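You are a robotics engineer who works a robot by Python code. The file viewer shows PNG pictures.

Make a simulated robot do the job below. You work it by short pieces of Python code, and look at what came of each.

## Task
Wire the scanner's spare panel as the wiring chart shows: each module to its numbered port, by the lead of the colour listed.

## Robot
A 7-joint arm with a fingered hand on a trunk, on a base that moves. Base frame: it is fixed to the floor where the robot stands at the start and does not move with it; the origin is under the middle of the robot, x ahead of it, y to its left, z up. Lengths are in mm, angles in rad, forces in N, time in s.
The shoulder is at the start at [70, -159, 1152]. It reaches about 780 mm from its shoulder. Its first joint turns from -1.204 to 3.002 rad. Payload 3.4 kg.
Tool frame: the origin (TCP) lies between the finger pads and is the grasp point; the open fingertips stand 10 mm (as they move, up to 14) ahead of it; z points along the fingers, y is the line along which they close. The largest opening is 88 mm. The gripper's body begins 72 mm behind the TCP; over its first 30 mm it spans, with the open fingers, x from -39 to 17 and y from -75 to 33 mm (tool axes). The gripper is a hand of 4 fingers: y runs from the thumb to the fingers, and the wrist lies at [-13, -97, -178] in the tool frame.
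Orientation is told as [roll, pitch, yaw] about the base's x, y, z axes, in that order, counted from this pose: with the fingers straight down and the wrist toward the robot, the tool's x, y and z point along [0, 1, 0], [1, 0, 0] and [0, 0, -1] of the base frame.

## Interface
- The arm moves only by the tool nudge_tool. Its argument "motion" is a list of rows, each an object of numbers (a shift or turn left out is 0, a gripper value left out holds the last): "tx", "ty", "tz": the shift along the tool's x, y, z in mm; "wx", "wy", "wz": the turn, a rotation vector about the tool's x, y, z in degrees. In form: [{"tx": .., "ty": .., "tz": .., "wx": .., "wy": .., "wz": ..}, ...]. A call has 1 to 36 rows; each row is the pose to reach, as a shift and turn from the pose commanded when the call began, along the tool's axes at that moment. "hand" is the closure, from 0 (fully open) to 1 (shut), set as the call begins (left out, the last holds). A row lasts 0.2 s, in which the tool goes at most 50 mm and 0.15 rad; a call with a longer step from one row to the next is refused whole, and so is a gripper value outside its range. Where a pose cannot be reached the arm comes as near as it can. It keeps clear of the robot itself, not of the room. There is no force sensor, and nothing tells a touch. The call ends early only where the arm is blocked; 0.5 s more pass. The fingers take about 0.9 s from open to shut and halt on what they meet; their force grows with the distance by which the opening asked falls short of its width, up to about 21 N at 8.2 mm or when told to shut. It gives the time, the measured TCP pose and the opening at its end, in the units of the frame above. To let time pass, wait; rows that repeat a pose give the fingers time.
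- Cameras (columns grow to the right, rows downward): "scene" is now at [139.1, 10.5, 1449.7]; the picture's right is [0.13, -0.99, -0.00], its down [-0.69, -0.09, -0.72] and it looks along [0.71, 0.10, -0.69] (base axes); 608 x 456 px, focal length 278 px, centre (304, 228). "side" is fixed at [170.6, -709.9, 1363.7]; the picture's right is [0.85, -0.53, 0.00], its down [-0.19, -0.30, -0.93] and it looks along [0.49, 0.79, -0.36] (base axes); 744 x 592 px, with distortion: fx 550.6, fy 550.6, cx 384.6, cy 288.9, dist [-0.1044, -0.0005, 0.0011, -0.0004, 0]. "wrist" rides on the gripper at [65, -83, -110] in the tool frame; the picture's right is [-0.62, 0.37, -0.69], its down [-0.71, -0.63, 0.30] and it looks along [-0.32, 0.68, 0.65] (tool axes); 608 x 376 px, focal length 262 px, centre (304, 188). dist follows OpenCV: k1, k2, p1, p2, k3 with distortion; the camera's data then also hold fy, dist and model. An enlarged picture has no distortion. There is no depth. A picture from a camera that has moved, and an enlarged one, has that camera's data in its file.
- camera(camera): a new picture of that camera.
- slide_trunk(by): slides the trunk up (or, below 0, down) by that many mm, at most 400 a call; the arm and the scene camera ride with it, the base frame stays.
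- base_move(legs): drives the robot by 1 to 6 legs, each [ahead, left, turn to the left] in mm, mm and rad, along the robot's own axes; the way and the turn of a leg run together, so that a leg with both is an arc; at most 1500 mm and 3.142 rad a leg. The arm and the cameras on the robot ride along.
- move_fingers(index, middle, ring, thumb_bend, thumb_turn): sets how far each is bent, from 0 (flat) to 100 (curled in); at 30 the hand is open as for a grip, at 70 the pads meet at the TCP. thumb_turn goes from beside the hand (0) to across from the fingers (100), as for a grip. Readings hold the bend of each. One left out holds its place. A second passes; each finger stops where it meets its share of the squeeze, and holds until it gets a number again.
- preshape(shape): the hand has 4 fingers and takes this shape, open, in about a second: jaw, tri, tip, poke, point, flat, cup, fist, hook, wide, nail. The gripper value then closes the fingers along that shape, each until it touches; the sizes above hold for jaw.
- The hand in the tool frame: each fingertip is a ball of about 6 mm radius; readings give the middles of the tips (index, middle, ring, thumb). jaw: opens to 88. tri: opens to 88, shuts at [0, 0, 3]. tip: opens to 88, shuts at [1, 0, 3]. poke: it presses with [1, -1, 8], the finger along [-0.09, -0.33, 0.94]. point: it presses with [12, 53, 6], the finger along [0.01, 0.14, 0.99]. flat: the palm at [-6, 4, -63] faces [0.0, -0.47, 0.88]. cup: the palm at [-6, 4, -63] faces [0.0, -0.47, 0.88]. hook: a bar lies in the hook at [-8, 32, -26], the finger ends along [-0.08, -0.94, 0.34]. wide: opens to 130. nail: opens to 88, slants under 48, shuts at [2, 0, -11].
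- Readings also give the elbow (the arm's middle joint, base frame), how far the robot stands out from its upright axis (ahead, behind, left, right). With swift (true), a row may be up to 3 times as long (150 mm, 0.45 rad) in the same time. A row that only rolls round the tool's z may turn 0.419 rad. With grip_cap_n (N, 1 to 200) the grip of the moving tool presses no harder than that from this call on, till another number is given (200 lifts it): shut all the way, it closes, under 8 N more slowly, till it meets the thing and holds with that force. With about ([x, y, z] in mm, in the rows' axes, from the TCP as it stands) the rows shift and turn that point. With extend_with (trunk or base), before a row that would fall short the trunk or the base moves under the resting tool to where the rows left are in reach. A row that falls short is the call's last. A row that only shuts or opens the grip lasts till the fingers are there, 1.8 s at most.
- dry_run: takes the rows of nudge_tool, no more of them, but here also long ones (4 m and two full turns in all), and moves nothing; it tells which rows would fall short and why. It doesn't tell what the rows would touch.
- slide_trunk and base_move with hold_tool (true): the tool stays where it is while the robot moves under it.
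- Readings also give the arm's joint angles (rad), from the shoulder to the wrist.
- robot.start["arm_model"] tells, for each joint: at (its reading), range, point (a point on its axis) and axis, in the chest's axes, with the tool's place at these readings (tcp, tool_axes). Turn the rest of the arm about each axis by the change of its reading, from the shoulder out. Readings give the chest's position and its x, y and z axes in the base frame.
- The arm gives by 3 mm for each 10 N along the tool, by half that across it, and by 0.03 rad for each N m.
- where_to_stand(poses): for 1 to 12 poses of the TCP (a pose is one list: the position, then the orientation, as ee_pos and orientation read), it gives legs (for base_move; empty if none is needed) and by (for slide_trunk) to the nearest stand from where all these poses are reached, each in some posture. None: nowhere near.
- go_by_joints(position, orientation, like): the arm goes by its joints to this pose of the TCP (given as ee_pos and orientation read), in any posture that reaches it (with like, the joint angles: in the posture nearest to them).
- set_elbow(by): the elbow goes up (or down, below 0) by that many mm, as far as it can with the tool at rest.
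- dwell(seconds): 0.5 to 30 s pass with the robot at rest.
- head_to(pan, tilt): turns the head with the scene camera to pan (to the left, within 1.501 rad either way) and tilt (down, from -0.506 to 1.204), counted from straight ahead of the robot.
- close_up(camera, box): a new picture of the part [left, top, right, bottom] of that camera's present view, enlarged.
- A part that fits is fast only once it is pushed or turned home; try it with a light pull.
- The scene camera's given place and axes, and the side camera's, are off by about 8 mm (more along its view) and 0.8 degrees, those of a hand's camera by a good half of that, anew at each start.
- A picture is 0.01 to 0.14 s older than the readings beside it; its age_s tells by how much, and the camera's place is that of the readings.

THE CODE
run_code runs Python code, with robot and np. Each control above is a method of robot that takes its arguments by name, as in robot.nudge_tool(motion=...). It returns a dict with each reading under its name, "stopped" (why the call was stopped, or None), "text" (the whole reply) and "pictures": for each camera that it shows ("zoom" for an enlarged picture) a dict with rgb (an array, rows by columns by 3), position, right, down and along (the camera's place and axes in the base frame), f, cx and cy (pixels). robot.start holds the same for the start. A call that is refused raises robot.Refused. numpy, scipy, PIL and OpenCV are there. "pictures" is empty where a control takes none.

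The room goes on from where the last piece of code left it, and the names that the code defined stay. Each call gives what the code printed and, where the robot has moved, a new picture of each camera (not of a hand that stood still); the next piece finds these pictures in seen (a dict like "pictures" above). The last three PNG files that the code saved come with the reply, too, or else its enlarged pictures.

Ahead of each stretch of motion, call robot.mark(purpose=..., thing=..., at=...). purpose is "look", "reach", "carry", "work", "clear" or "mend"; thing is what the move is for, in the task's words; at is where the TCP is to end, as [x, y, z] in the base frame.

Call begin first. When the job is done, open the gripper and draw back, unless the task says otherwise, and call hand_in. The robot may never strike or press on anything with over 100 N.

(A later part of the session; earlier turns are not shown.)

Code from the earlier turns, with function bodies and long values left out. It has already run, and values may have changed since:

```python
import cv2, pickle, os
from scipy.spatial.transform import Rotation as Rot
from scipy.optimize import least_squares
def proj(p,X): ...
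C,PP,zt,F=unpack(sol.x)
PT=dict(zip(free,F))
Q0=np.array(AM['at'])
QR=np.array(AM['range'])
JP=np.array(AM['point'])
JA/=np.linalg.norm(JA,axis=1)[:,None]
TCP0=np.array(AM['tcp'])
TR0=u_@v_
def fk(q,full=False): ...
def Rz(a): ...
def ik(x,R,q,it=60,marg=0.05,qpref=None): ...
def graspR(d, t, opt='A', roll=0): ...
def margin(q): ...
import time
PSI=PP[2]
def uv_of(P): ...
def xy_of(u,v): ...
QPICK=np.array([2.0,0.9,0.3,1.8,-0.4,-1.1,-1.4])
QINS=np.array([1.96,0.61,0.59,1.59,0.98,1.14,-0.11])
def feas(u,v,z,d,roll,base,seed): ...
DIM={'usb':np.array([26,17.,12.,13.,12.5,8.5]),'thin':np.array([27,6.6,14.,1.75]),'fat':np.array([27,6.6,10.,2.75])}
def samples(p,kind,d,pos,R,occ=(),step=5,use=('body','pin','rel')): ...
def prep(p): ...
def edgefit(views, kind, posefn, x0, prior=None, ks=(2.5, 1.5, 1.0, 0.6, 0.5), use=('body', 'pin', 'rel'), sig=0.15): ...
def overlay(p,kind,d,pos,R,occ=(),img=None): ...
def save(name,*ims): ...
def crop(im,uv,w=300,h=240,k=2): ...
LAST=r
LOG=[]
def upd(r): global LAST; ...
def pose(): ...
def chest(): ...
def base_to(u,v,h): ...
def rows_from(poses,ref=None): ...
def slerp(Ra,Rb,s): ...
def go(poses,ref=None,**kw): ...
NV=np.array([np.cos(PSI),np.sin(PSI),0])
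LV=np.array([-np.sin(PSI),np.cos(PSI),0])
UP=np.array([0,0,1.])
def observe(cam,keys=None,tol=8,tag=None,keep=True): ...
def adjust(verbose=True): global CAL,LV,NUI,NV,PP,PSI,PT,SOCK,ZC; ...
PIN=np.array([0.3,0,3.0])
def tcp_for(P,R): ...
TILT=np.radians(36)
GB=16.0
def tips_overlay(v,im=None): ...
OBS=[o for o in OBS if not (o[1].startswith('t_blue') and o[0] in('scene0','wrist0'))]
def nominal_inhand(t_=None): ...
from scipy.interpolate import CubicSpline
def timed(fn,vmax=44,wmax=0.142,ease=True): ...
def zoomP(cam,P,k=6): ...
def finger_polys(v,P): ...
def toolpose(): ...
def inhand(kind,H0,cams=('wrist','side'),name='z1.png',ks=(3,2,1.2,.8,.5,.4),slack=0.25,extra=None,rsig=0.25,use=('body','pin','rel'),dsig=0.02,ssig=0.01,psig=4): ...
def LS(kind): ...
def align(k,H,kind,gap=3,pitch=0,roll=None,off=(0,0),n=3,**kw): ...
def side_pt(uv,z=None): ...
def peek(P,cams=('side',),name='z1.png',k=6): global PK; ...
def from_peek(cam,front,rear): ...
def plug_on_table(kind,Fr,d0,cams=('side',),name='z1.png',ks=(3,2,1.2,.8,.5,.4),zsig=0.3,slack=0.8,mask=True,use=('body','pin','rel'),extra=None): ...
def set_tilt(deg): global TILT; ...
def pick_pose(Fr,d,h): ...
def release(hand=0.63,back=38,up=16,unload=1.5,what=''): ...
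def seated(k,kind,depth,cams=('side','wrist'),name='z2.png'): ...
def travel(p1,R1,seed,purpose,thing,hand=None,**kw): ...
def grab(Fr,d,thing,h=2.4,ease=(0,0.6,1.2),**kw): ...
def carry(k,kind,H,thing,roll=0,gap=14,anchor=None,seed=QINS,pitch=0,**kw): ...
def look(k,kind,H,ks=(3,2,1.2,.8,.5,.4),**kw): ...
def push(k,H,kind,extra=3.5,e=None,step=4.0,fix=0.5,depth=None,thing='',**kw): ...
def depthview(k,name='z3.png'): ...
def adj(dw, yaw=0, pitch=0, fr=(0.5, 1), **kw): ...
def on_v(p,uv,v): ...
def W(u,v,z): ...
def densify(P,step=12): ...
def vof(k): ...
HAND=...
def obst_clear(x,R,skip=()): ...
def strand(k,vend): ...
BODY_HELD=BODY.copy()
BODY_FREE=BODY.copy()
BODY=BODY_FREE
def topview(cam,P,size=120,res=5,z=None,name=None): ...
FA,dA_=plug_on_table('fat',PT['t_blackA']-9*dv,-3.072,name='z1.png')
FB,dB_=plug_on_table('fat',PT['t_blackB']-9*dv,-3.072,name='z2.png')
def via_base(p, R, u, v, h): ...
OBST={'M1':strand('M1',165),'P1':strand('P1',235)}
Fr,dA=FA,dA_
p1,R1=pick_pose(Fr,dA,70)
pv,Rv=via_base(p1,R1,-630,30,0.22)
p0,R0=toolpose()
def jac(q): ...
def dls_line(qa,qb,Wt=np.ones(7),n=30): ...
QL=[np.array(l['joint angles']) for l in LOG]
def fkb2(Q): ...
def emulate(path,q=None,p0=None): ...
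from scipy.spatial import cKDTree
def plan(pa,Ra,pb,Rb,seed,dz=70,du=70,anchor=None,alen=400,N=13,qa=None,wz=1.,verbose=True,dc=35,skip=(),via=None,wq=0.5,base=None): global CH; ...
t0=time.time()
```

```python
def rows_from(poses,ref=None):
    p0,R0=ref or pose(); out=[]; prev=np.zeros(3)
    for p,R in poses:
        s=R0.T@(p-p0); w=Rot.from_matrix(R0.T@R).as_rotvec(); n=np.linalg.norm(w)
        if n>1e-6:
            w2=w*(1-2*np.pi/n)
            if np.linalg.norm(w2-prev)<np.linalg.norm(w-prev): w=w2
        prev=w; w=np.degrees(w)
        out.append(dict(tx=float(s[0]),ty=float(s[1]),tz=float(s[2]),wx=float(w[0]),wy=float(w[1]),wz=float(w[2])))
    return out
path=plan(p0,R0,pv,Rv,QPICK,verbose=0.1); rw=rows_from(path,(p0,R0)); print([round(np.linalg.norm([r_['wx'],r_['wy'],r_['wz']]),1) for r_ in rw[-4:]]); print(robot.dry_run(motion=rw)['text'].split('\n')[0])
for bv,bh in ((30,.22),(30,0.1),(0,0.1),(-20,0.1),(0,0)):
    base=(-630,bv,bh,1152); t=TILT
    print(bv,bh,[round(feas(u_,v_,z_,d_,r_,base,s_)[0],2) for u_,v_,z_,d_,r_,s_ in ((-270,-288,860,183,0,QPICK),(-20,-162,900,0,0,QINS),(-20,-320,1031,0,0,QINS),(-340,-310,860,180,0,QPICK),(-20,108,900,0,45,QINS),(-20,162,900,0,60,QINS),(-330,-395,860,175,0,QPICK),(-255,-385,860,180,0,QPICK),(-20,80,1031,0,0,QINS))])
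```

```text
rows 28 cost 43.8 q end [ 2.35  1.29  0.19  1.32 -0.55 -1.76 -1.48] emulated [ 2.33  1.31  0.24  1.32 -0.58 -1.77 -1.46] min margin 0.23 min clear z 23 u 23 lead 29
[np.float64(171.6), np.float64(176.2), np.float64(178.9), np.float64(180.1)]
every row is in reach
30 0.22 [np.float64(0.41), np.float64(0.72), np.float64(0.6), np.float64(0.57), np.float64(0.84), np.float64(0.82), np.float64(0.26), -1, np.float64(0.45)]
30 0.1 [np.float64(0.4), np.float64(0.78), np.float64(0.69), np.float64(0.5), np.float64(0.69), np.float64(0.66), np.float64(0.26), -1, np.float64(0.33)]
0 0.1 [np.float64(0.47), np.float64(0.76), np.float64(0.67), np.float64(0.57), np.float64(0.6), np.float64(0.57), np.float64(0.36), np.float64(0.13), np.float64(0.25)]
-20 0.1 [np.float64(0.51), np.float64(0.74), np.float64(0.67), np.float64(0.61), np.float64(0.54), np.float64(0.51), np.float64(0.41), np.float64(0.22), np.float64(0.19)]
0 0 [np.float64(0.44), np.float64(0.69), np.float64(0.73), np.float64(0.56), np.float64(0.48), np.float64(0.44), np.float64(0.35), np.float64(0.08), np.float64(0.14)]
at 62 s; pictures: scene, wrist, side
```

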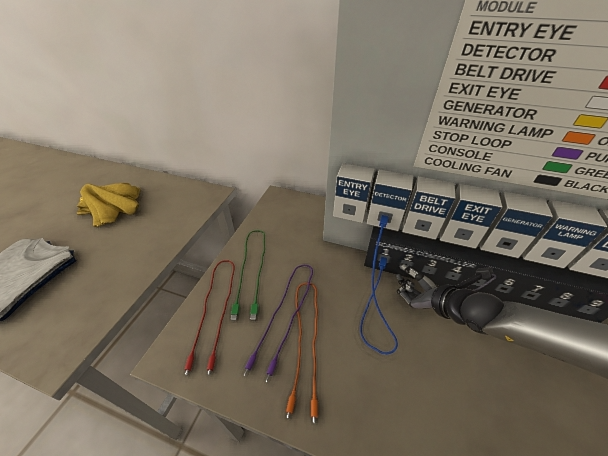

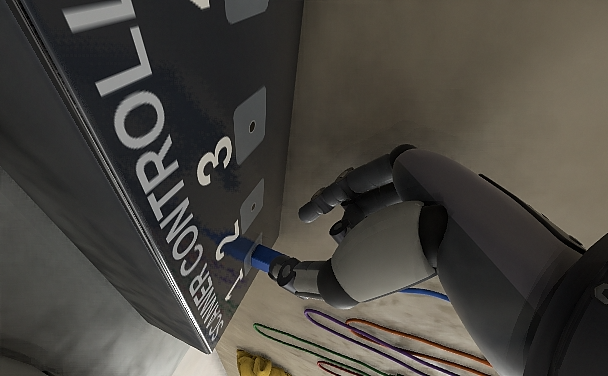

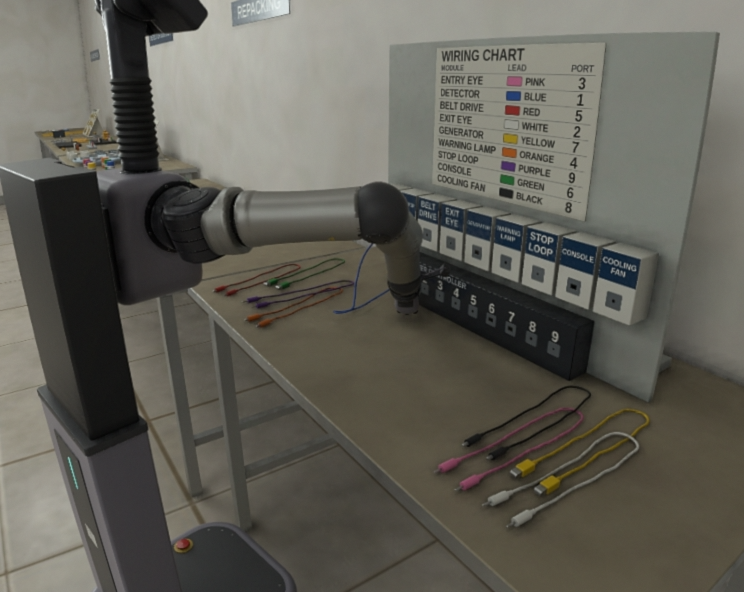

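```python
BT=(-628,-15,0.25)
p1,R1=pick_pose(Fr,dA,62); pv,Rv=via_base(p1,R1,*BT); print(uv_of(pv))
if travel(pv,Rv,QPICK,'reach','black lead, first plug',hand=0.76,verbose=0.1):
    robot.mark(purpose='reach',thing='black lead, first plug',at=p1.tolist())
    base_to(*BT)
    robot.mark(purpose='look',thing='the leads and ports',at=p1.tolist())
    r=upd(robot.head_to(pan=-0.45,tilt=0.95)); print(r['head pan, tilt'],r['text'].split('\n')[-1])
```

```text
[-285.359  -69.804]
rows 28 cost 43.4 q end [ 2.46  1.3   0.09  1.48 -0.53 -1.64 -1.39] emulated [ 2.37  1.4   0.29  1.48 -0.64 -1.69 -1.31] min margin 0.23 min clear z 23 u 23 lead 29
t 68.5 pos [629.1, 10.8, 921.0] ori [0.739, 0.002, 1.638] gap 21.0 q [2.328, 1.412, 0.353, 1.484, -0.654, -1.702, -1.283] elbow [494.1, -110.3, 1168.4] chest [263.6, 277.1, 1151.3] tips [-0.8, 17.3, 3.2] [0.5, -17.2, 2.1]  ["joints allow a turn about the tool's z of: [5.236, -1.396]"]
   err [1.04 0.32 1.68] [-0.14  0.33  0.01]
base [-628.875  -16.466] 0.24769772034558896 [279.9, 47.8, 0.309] [448.0, 250.0, 264.0, 526.0]
t 70.7 pos [659.9, -205.3, 920.3] ori [0.738, 0.002, 1.684] gap 21.0 q [2.323, 1.408, 0.353, 1.478, -0.651, -1.702, -1.288] elbow [534.7, -326.5, 1169.9] chest [281.9, 42.5, 1152.2] tips [-0.8, 17.3, 3.2] [0.5, -17.2, 2.1]  
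[-0.45, 0.951] head pan, tilt: [-0.45, 0.951]
at 72 s; pictures: scene, wrist, side
```

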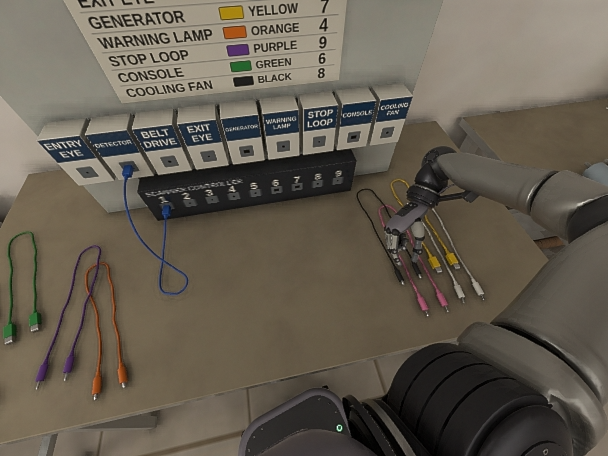

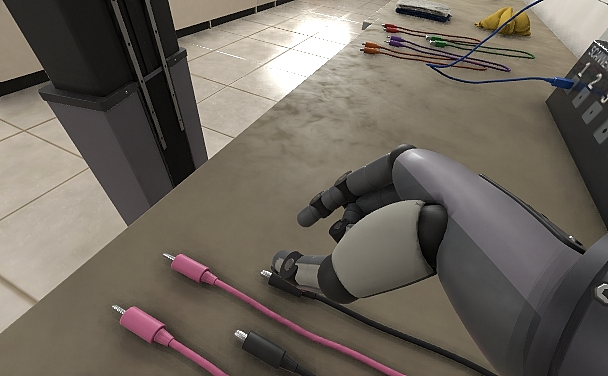

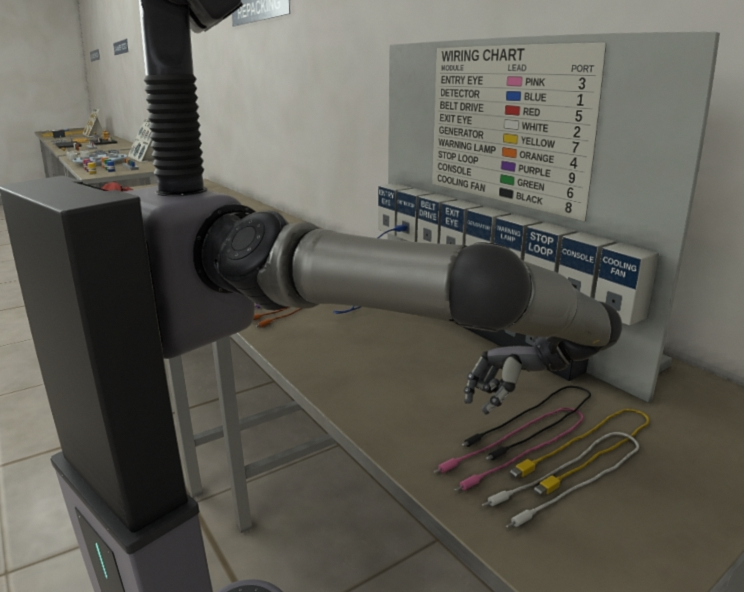

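```python
g=observe('scene',tol=8); g=observe('wrist',tol=5); adjust(); 
FA,dA_=plug_on_table('fat',FA,dA_,name='z1.png',ks=(1.5,1,.6,.4),mask=False); FB,dB_=plug_on_table('fat',FB,dB_,name='z1.png',ks=(1.5,1,.6,.4),mask=False)
FBw,_=plug_on_table('fat',FB,dB_,cams=('wrist','side','scene'),zsig=1.5,slack=1.0,name='z2.png',mask=False)
FP,dP=plug_on_table('thin',PT['t_pinkA']+[14,0,0],-3.08,name='z3.png',mask=False)
FPw,_=plug_on_table('thin',FP,dP,cams=('wrist','side','scene'),zsig=1.5,slack=1.0,name='z3.png',mask=False)
print(FBw-FB,FPw-FP)
```

```text
scene72.0 saw ['M0', 'P2', 'M2', 'P3', 'M3', 'P4', 'M4', 'P5', 'M5', 'P6', 'M6', 'P7', 'M7', 'P8', 'M8', 'P9']
wrist72.0 saw ['P2', 'P3']
cost 42.7 506 max 3.5
{'scene': array([ 2.777, -0.446, 13.817, -0.002,  0.002,  0.001]), 'side': array([ 4.354, -1.047, -4.994, -0.005,  0.006, -0.006]), 'wrist': array([-3.465, -1.825, -0.878, -0.008, -0.001, -0.   ])}
sd wrist [0.464 0.333 0.375 0.001 0.001 0.001]
[ 908.728   97.789    0.062   80.004   54.001 1030.758  898.772   -0.016    0.004] 855.2669722615323 [0.341 0.307 0.001 0.036 0.026 0.371 0.369 0.164 0.052 0.566]
wrist57.5 [0.899 0.087 0.67 ] [-0.039  0.586  0.434]
wrist58.3 [-0.876 -0.781 -0.808] [ 0.639 -0.023 -0.898]
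wrist72.0 [-0.257 -0.246  0.125] [ 0.567 -1.683 -1.455]
wrist8.7 [ 0.121 -0.165 -0.126] [-0.025  0.613 -0.452]
plug [ 641.04 -206.97  855.27] uv [-286. -288.] deg -173.3 scale 0.002 slack [] sd [0.29 0.3  0.3  0.  ] rms 0.53 80
plug [ 650.81 -250.58  855.27] uv [-279. -332.] deg -176.4 scale 0.001 slack [] sd [0.3  0.28 0.3  0.  ] rms 0.54 82
plug [ 651.63 -251.2   855.84] uv [-278. -333.] deg -176.4 scale 0.001 slack [-1.06  0.39 -1.24  0.82] sd [0.13 0.11 0.6  0.  ] rms 0.68 278
plug [ 572.5  -233.21  855.28] uv [-356. -310.] deg -176.4 scale -0.002 slack [] sd [0.24 0.28 0.3  0.  ] rms 0.54 93
plug [ 572.62 -233.61  855.14] uv [-356. -310.] deg -176.3 scale -0.003 slack [-0.3  -0.3  -0.88 -0.02] sd [0.26 0.12 0.42 0.  ] rms 0.66 305
[ 0.817 -0.622  0.565] [ 0.123 -0.395 -0.137]
at 72 s; pictures: z1.png, z2.png, z3.png
```

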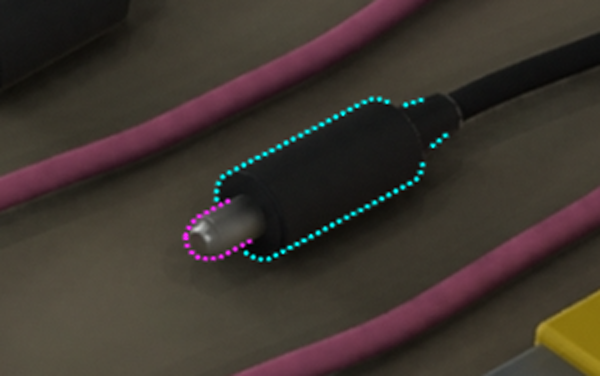

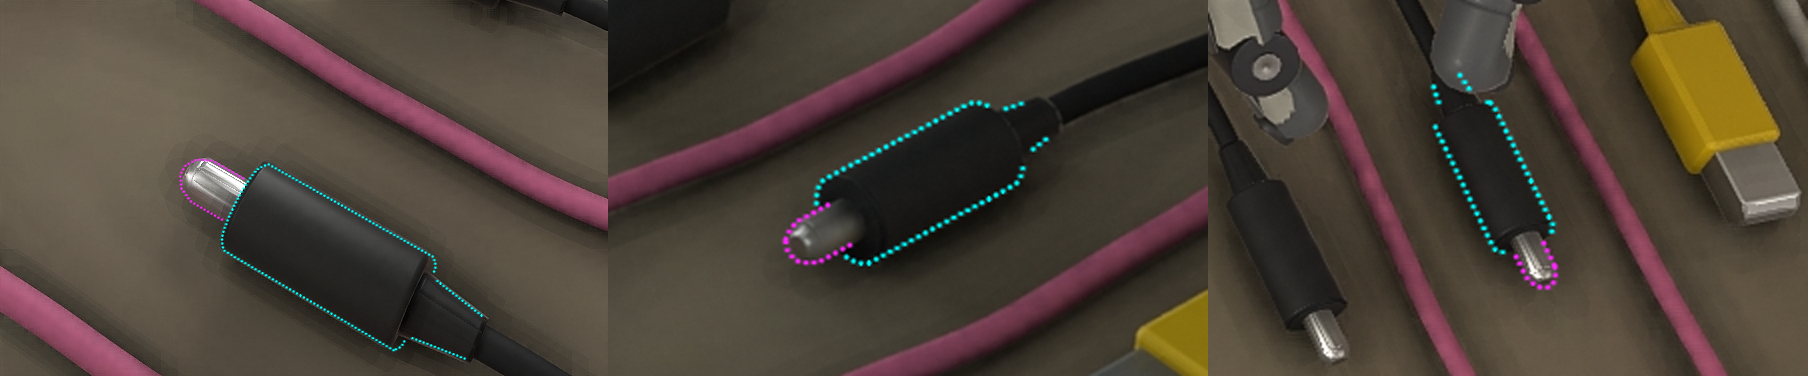

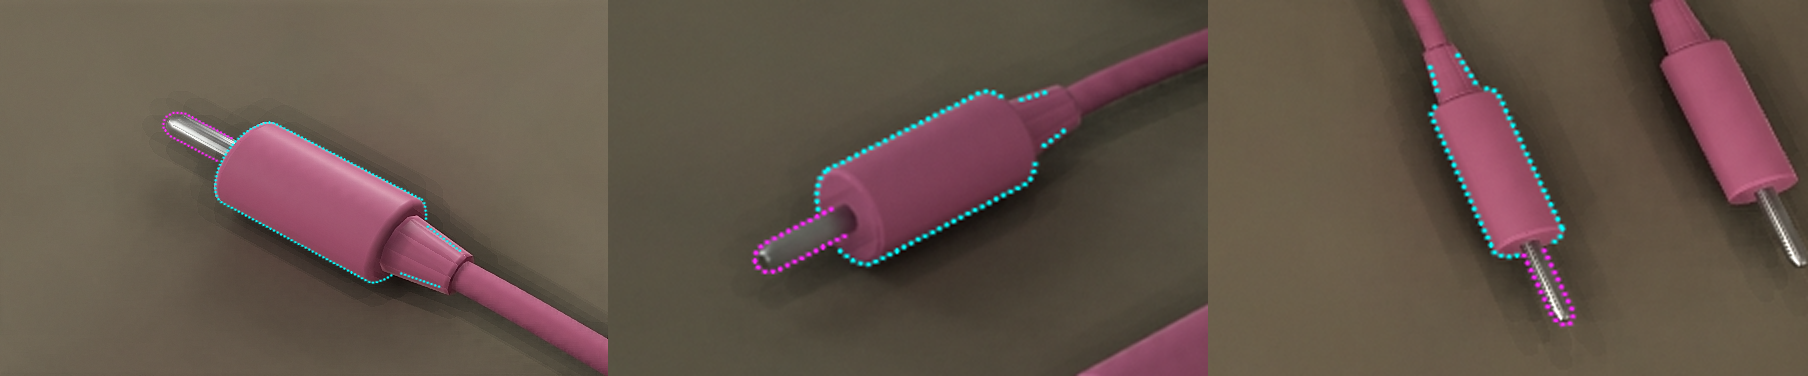

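```python
def descend(Fr,d,thing,h=2.3,side=0,**kw):
    Rg=graspR(d,TILT,'B'); G=Fr-GB*Rz(d)[:,0]+[0,0,h]+side*Rg[:,1]; p0,R0=toolpose(); p1=tcp_for(G,Rg); dz=p0[2]-p1[2]
    S=(.4,.75,.94,1) if dz<35 else (.15,.42,.68,.86,.96,1)
    path=[(p0+(p1-p0)*np.array([min(1,s*1.5),min(1,s*1.5),s]),slerp(R0,Rg,min(1,s*1.5))) for s in S]
    robot.mark(purpose='reach',thing=thing,at=p1.tolist()); go(path,ref=(p0,R0),**kw); print('   cam err',(toolpose()[0]-p1).round(2))
Fr,dA=FA+[0.4,-0.5,0.2],dA_
descend(Fr,dA,'black lead, first plug',side=2.0)
p,R=toolpose(); save('z1.png',tips_overlay(zoomP('wrist',p+R@PIN,4)),crop(tips_overlay(zoomP('side',p+R@PIN,6)),(372,296),300,188,2),crop(tips_overlay(zoomP('scene',p+R@PIN,6)),(304,228),300,188,2))
```

```text
t 73.9 pos [659.6, -203.1, 859.6] ori [0.738, 0.004, 1.684] gap 21.1 q [2.014, 1.257, 0.37, 1.375, -0.506, -1.539, -1.499] elbow [568.4, -306.7, 1168.9] chest [282.2, 44.3, 1150.9] tips [-0.8, 17.3, 3.2] [0.5, -17.2, 2.1]  ["joints allow a turn about the tool's z of: [5.236, -1.396]"]
   err [ 0.29  0.26 -0.2 ] [-0.26  0.26 -0.19]
   cam err [-1.09  0.35  0.54]
at 74 s; pictures: scene, wrist, side, z1.png
```

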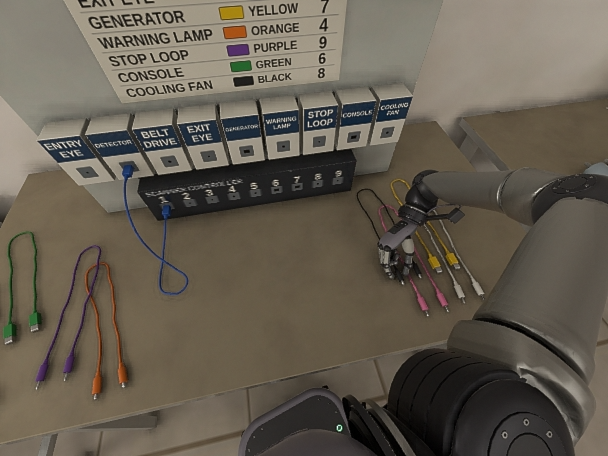

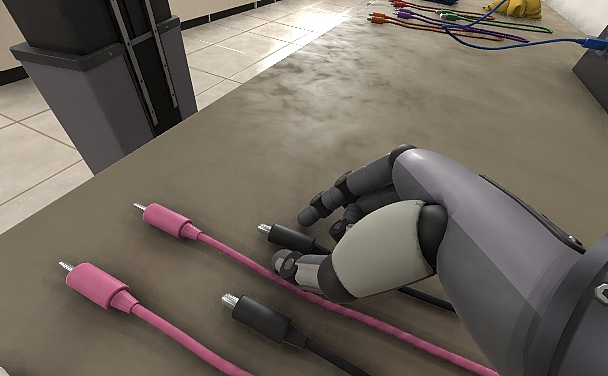

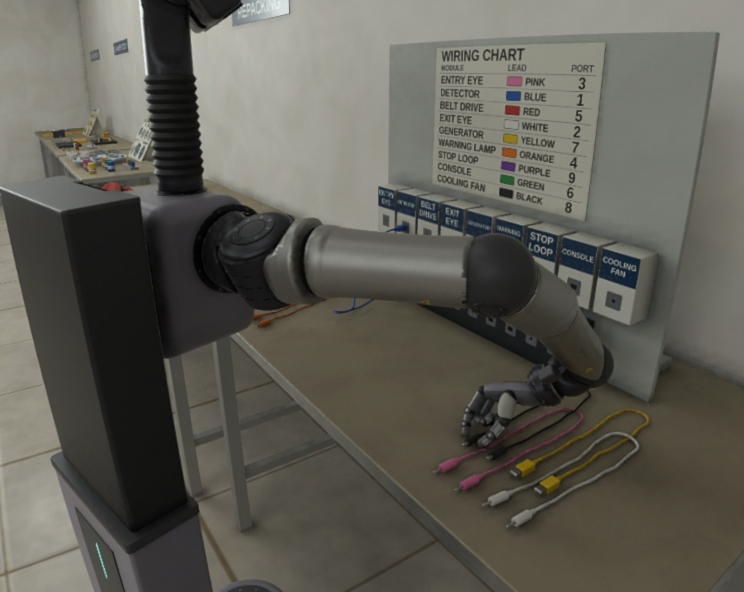

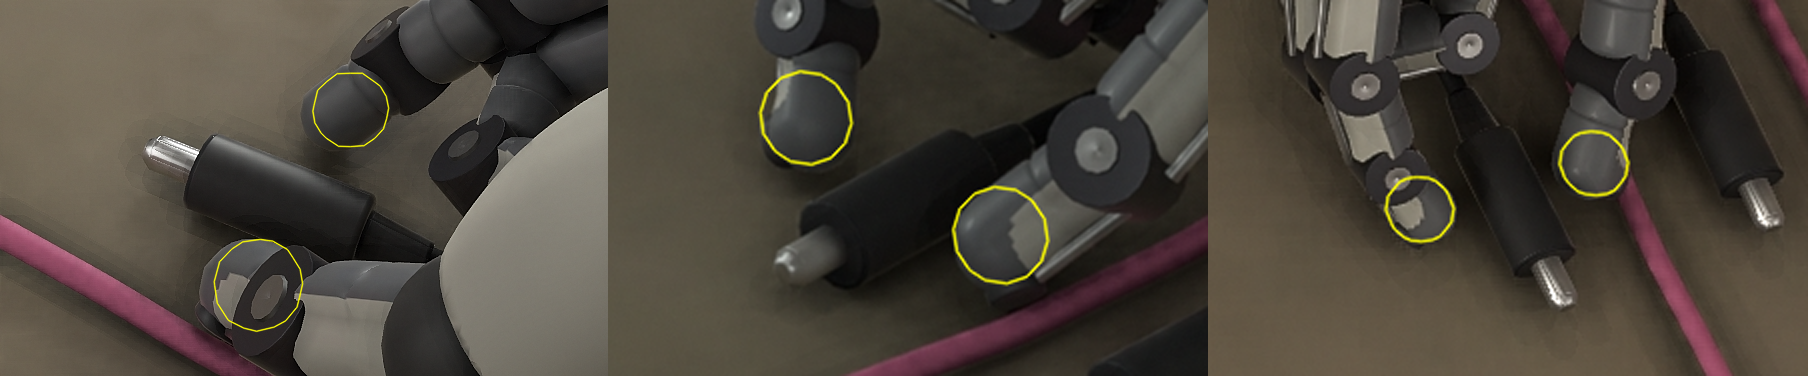

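```python
def pinch(side=0,dz=(-0.6,-0.2,0.4),**kw):
    p0,R0=toolpose(); go([(p0+UP*z_-side*R0[:,1],R0) for z_ in dz],ref=(p0,R0),hand=1.0,**kw)
pinch(side=1.5)
H=inhand('fat',nominal_inhand(),cams=('wrist','side','scene'),slack=0.8,ssig=0.01,dsig=0.1)
```

```text
t 75.1 pos [659.5, -205.4, 861.0] ori [0.738, 0.004, 1.684] gap 8.2 q [2.016, 1.258, 0.367, 1.374, -0.508, -1.543, -1.501] elbow [570.3, -304.9, 1166.5] chest [282.2, 44.1, 1150.9] tips [0.7, 7.6, 3.3] [-0.2, -11.1, 1.8]  ["joints allow a turn about the tool's z of: [5.236, -1.396]"]
   err [ 1.11 -0.89  0.25] [-0.07 -0.03  0.13]
inhand [ 9.2  -2.35 15.59] roll,pitch,yaw [-0.  -4.3  3.7] index,thumb in plug [-14.8  -9.    4.6] [-15.3   9.8   5.1] slack [-2.47 -1.38 -0.26 -2.3 ] sd [0.22 0.31 0.46] [0.6 0.3 0.2] rms 0.79 198 dims [26.28  5.65  9.03  2.31]
at 75 s; pictures: scene, wrist, side, z1.png
```

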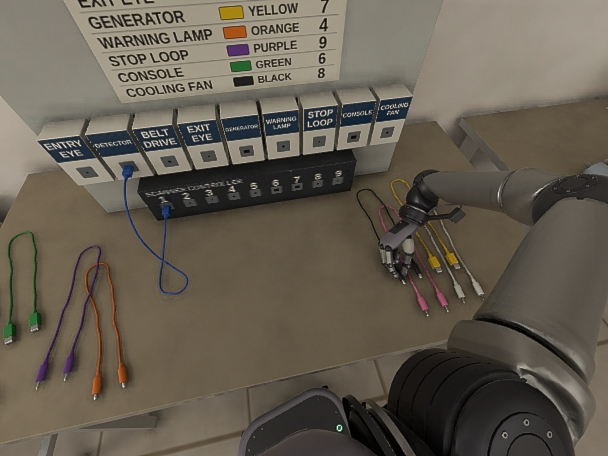

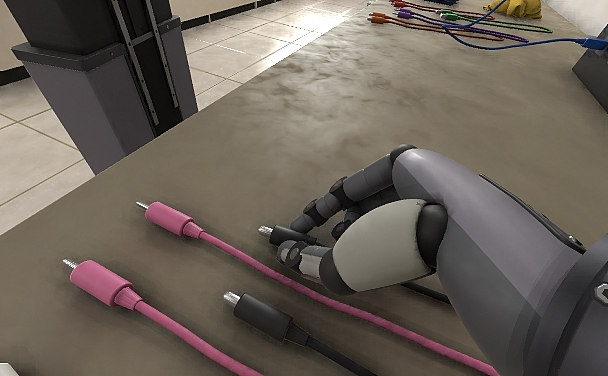

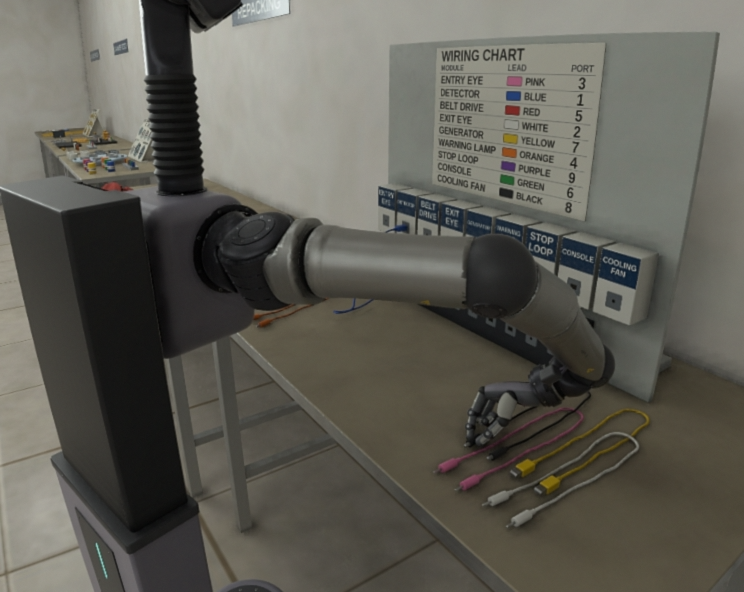

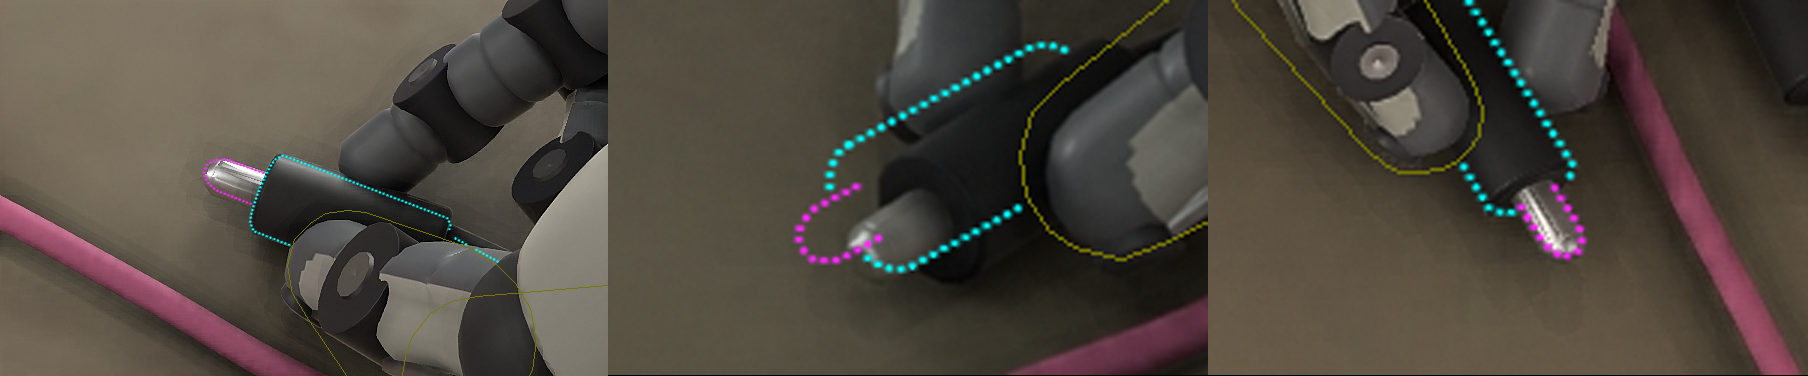

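```python
def coarse(v,kind,d,pos,R,occ,rng_=4.5,use=('body','pin','rel')):
    ppm=v['f']/((pos-v['position'])@v['along']); S,_=samples(v,kind,d,pos,R,occ,step=max(3,ppm*1.0),use=use)
    L=np.concatenate([l for k,l in S if len(l)]); lab=cv2.GaussianBlur(prep(v),(0,0),max(.8,ppm*.2))
    gx=cv2.Sobel(lab,cv2.CV_32F,1,0)/8; gy=cv2.Sobel(lab,cv2.CV_32F,0,1)/8; st=max(1,int(ppm*.3)); n=int(rng_*ppm/st)
    sh=np.array([(a_*st,b_*st) for a_ in range(-n,n+1) for b_ in range(-n,n+1)])
    U=np.clip((L[None,:,3]+sh[:,:1]).astype(int),0,lab.shape[1]-1); V_=np.clip((L[None,:,4]+sh[:,1:]).astype(int),0,lab.shape[0]-1)
    gn=np.linalg.norm(gx[V_,U]*L[None,:,5:6]+gy[V_,U]*L[None,:,6:7],axis=-1); gt=np.linalg.norm(-gx[V_,U]*L[None,:,6:7]+gy[V_,U]*L[None,:,5:6],axis=-1)
    sc_=np.minimum(np.maximum(gn-gt,0),2.5).mean(1)*np.exp(-.5*(np.linalg.norm(sh,axis=1)/ppm/(rng_*1.5))**2)
    return sh[sc_.argmax()]/ppm
def inhand(kind,H0,cams=('wrist','side'),name='z1.png',ks=(2,1.2,.8,.5,.4),slack=0.25,extra=None,rsig=0.25,use=('body','pin','rel'),dsig=0.02,ssig=0.004,psig=4,pre=True):
    p,R=toolpose(); P=p+R@H0[0]; D=R@H0[1][:,0]; nd=len(DIM[kind])
    V=[zoomP(c_,P-6*D,k=6 if c_!='wrist' else 4.2) for c_ in cams]
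    V=[(v,list(finger_polys(v,P-10*D))+(extra(v) if extra else [])) for v in V]; n=len(V); o=7+nd
    def hp(x): return H0[0]+x[:3],H0[1]@Rot.from_rotvec(x[3:6]).as_matrix()
    def pf_(x,i):
        a_,b_=hp(x); return p+R@a_+([0,0,0] if i==0 else (x[o+2*(i-1)]*V[i][0]['right']+x[o+1+2*(i-1)]*V[i][0]['down'])),R@b_,DIM[kind]*(1+x[6])+x[7:o]
    pri=lambda x:np.r_[x[:3]/psig,x[3]/(rsig if kind=='usb' else .01),x[4:6]/rsig,x[6]/ssig,x[7:o]/dsig,x[o:]/slack]
    x=np.zeros(o+2*(n-1))
    if pre:
        s=coarse(V[0][0],kind,DIM[kind],P,R@H0[1],V[0][1],3.5,use); x[:3]=R.T@(s[0]*V[0][0]['right']+s[1]*V[0][0]['down'])
        x1,_,_,_=edgefit(V[:1],kind,pf_,x[:o],prior=lambda y:np.r_[pri(y),y[7:o]/.02,y[4:6]/.1],ks=(2.5,1.5,.8),use=use); x[:o]=x1
        for i in range(1,n):
            pos,Rr,dd=pf_(x,i); x[o+2*(i-1):o+2*i]=coarse(V[i][0],kind,dd,pos,Rr,V[i][1],3.5,use)
        ks=[k_ for k_ in ks if k_<=1.3]
    x,sd,rms,m=edgefit(V,kind,pf_,x,prior=pri,ks=ks,use=use)
    H=hp(x); Rn=nominal_inhand()[1]; ang=np.degrees(Rot.from_matrix(Rn.T@H[1]).as_rotvec())
    tips=np.array(LAST['fingertips']); inhand.dims=pf_(x,0)[2]
    print('inhand',H[0].round(2),'roll,pitch,yaw',ang.round(1),'index,thumb in plug',(H[1].T@(tips[0]-H[0])).round(1),(H[1].T@(tips[3]-H[0])).round(1),'slack',x[o:].round(2),'sd',sd[:3].round(2),np.degrees(sd[3:6]).round(1),'rms %.2f'%rms,m,'dims',inhand.dims.round(2))
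    ims=[]
    for i,(v,oc) in enumerate(V):
        pos,Rr,dd=pf_(x,i); im=overlay(v,kind,dd,pos,Rr,occ=oc)
        ims.append(im[:,60:560] if cams[i]=='wrist' else crop(im,proj(v,P-4*D),166,125,3))
    save(name,*ims); inhand.last=(V,x,pf_); return H
H=inhand('fat',nominal_inhand(),cams=('wrist','side','scene'),slack=0.8,ssig=0.01,dsig=0.15)
```

```text
inhand [ 9.46 -3.06 14.77] roll,pitch,yaw [ 0.  -1.1  5. ] index,thumb in plug [-15.   -9.4   3. ] [-15.    9.4   3.5] slack [ 0.81  0.32 -1.07 -1.47] sd [0.22 0.3  0.45] [0.6 0.3 0.2] rms 0.87 197 dims [26.25  5.61  8.76  2.61]
at 75 s; pictures: z1.png
```

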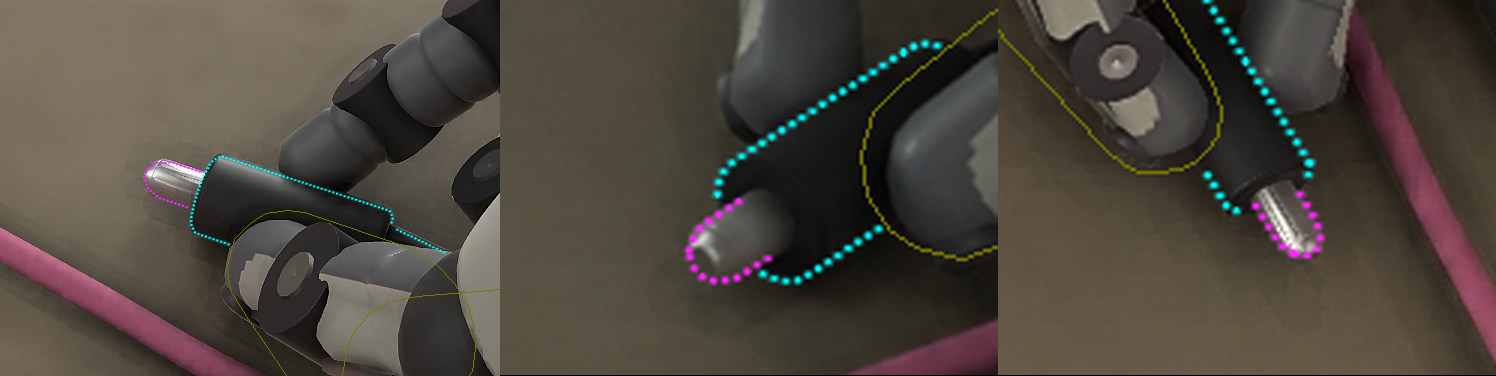

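```python
DIM['fat']=np.array([26.1,5.58,8.9,2.68]); BODY=BODY_HELD
def go_pose_report(): pass
if carry('P8','fat',H,'black lead to port 8',gap=13):
    print(LAST['fingertips'])
    H=look('P8','fat',H,dsig=0.05,ssig=0.006)
```

```text
rows 28 cost 14.6 q end [2.09 0.48 0.41 1.82 1.16 1.31 0.36] emulated [2.1  0.47 0.39 1.82 1.17 1.29 0.36] min margin 0.21 min clear z 5 u -2 lead 215
   0 [-268. -285.] 871.0 dir [-1.   -0.09  0.02] clear z 5 u 83 lead 415 
   4 [-225. -223.] 961.0 dir [-0.93  0.3   0.21] clear z 90 u 76 lead 376 
   8 [-167. -138.] 958.0 dir [-0.61  0.72  0.33] clear z 83 u 88 lead 297 
   12 [-121.  -79.] 947.0 dir [-0.12  0.93  0.34] clear z 72 u 70 lead 251 
   16 [-101.  -73.] 941.0 dir [0.41 0.89 0.21] clear z 70 u 79 lead 240 
   20 [-108. -115.] 932.0 dir [ 0.79  0.61 -0.03] clear z 67 u 73 lead 273 
   24 [ -68. -157.] 916.0 dir [ 0.98  0.15 -0.08] clear z 51 u 28 lead 247 
   27 [ -39. -164.] 904.0 dir [ 1.   -0.03 -0.02] clear z 38 u -2 lead 215 
t 81.3 pos [881.4, -67.0, 904.9] ori [0.714, 0.001, -1.592] gap 0.7 q [2.107, 0.456, 0.375, 1.819, 1.182, 1.274, 0.367] elbow [654.2, -121.6, 1258.8] chest [282.4, 43.8, 1151.5] tips [4.0, -12.7, -3.8] [-4.6, 10.5, -4.8]  ["joints allow a turn about the tool's z of: [3.142, -4.189]"]
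   err [1.48 0.88 1.15] [ 0.13 -0.02  0.23]
[[4.0, -12.7, -3.8], [-7.8, 0.7, -45.5], [-20.9, -4.0, -55.3], [-4.6, 10.5, -4.8]]
wrist81.3 saw ['P7', 'P8', 'P9']
nuisance [ 0.02  0.48 -0.06] [-0.1 -0.1 -0.5]
inhand [ 9.54 -8.01 14.72] roll,pitch,yaw [-0.5 11.1  8.4] index,thumb in plug [-17.3   7.1   6.8] [-26.5 -14.9   0. ] slack [ 0.02 -0.01] sd [0.6  0.57 0.7 ] [0.6 6.2 4.5] rms 0.37 94 dims [26.12  5.59  8.91  2.68]
tip from socket (in,left,up) [-13.1    4.24  -1.7 ] face [-21.78   3.67   0.2 ] yaw left 3.7 pitch up -12.3 roll 0.4
at 81 s; pictures: scene, wrist, side, z1.png, z2.png
```

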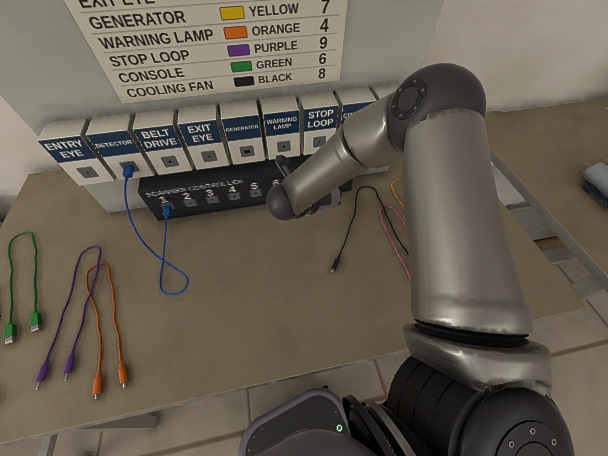

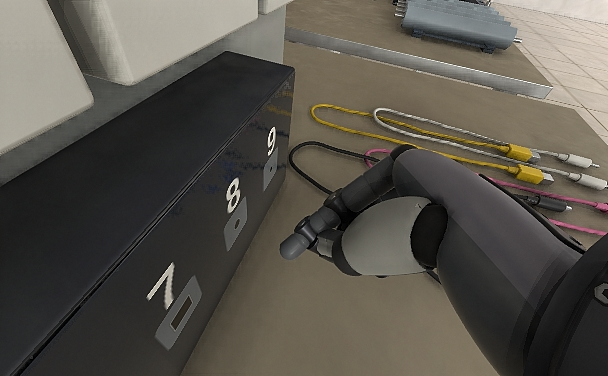

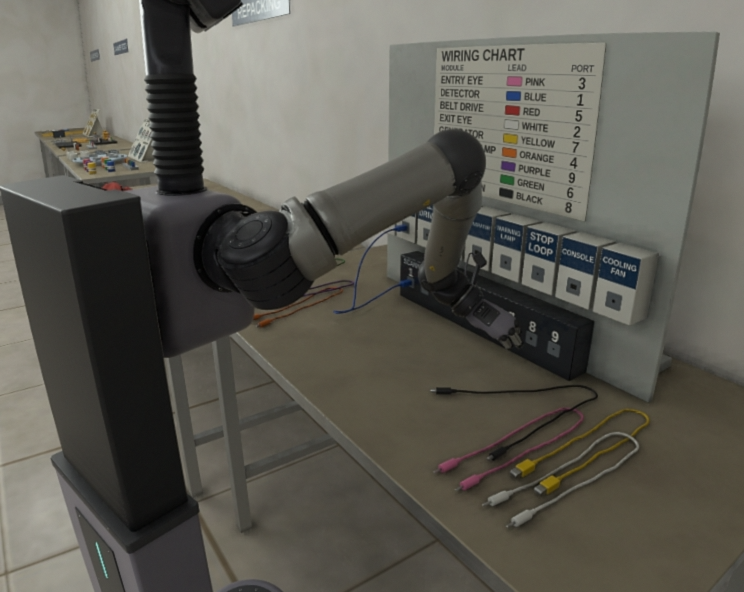

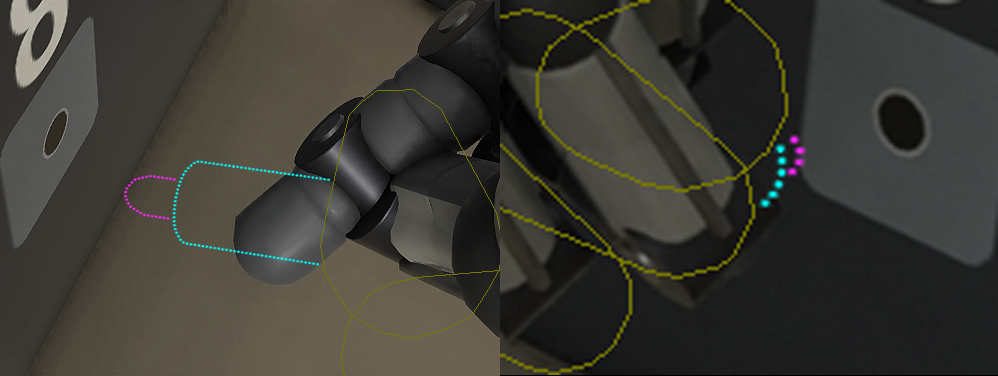

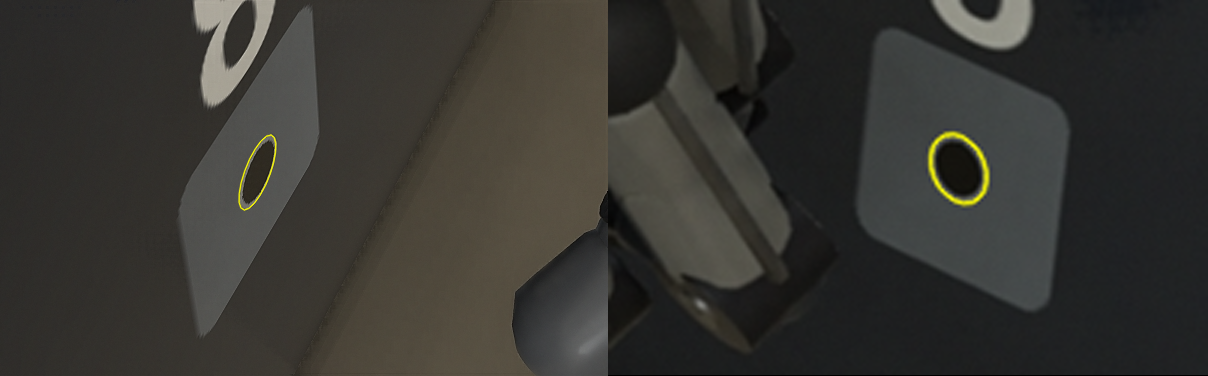

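```python
OBS=[o for o in OBS if o[0]!='wrist81.3' or True]
peek(side_pt((441,391)),('side','scene'))
```

```text
at 81 s; pictures: z1.png
```

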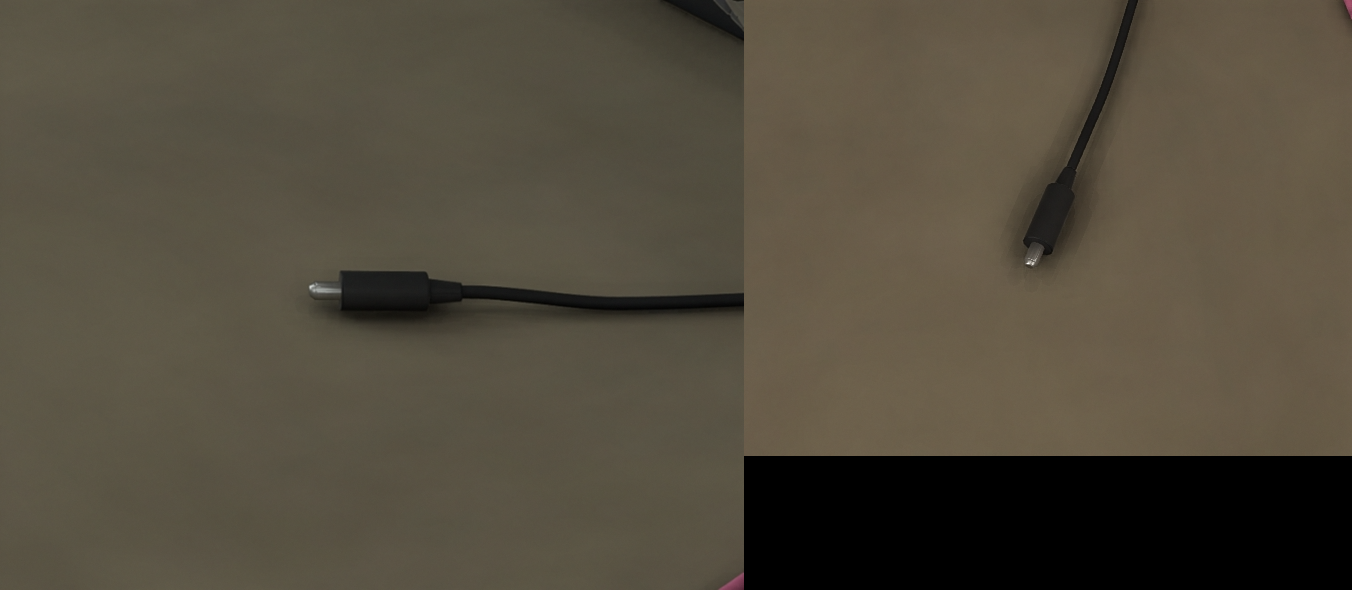

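```python
Fr,dA=plug_on_table('fat',*from_peek('side',(342,291),(462,292)),cams=('side','scene'))
BODY=BODY_FREE
p1,R1=pick_pose(Fr,dA,20)
if travel(p1,R1,QPICK,'mend','black lead, dropped plug',hand=0.74):
    print(LAST['fingertips'])
    Fr,dA=plug_on_table('fat',Fr,dA,cams=('wrist','side','scene'),zsig=1.5,slack=1.0,ks=(2,1.2,.8,.5,.4))
    p,R=toolpose(); save('z2.png',tips_overlay(zoomP('wrist',p+R@PIN,4)),crop(tips_overlay(zoomP('side',p+R@PIN,6)),(372,296),200,125,3),crop(tips_overlay(zoomP('scene',p+R@PIN,6)),(304,228),200,125,3))
```

```text
plug [692.57 -62.62 855.28] uv [-226. -147.] deg 147.8 scale 0.022 slack [-0.54  0.93] sd [0.28 0.34 0.26 0.  ] rms 0.89 170
rows 23 cost 6.6 q end [ 2.33  1.19  0.06  1.7  -0.04 -0.91 -1.17] emulated [ 2.33  1.19  0.06  1.7  -0.04 -0.91 -1.17] min margin 0.29 min clear z 12 u 27 lead 222
   0 [ -43. -165.] 905.0 dir [ 1.    0.01 -0.04] clear z 40 u 27 lead 222 
   3 [ -80. -155.] 918.0 dir [ 0.93  0.34 -0.15] clear z 52 u 65 lead 275 
   6 [ -96. -137.] 926.0 dir [ 0.71  0.69 -0.16] clear z 60 u 81 lead 292 
   9 [-102. -121.] 930.0 dir [ 0.37  0.92 -0.09] clear z 64 u 79 lead 283 
   12 [-116. -115.] 937.0 dir [-0.02  1.   -0.01] clear z 71 u 71 lead 282 
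   15 [-142. -122.] 950.0 dir [-0.42  0.91  0.04] clear z 84 u 77 lead 287 
   18 [-180. -139.] 954.0 dir [-0.74  0.67  0.05] clear z 87 u 100 lead 295 
   21 [-209. -156.] 886.0 dir [-0.85  0.53  0.01] clear z 20 u 110 lead 297 
   22 [-211. -157.] 877.0 dir [-0.85  0.53  0.  ] clear z 12 u 113 lead 298 
t 86.5 pos [708.9, -71.4, 877.0] ori [0.728, -0.008, 1.005] gap 23.6 q [2.34, 1.189, 0.061, 1.707, -0.047, -0.897, -1.162] elbow [568.1, -298.9, 1202.7] chest [282.5, 43.9, 1151.5] tips [-0.2, 17.5, 3.0] [0.2, -18.5, 1.9]  ["joints allow a turn about the tool's z of: [4.189, -1.92]"]
   err [ 0.91  0.94 -0.33] [ 0.23 -0.49 -0.2 ]
[[-0.2, 17.5, 3.0], [-7.1, -3.8, -39.7], [-21.4, -5.6, -45.8], [0.2, -18.5, 1.9]]
plug [691.1  -62.28 856.04] uv [-227. -146.] deg 147.9 scale 0.020 slack [ 1.44  0.49 -0.65 -0.12] sd [0.06 0.45 0.69 0.  ] rms 0.78 206
at 86 s; pictures: scene, wrist, side, z1.png, z2.png
```

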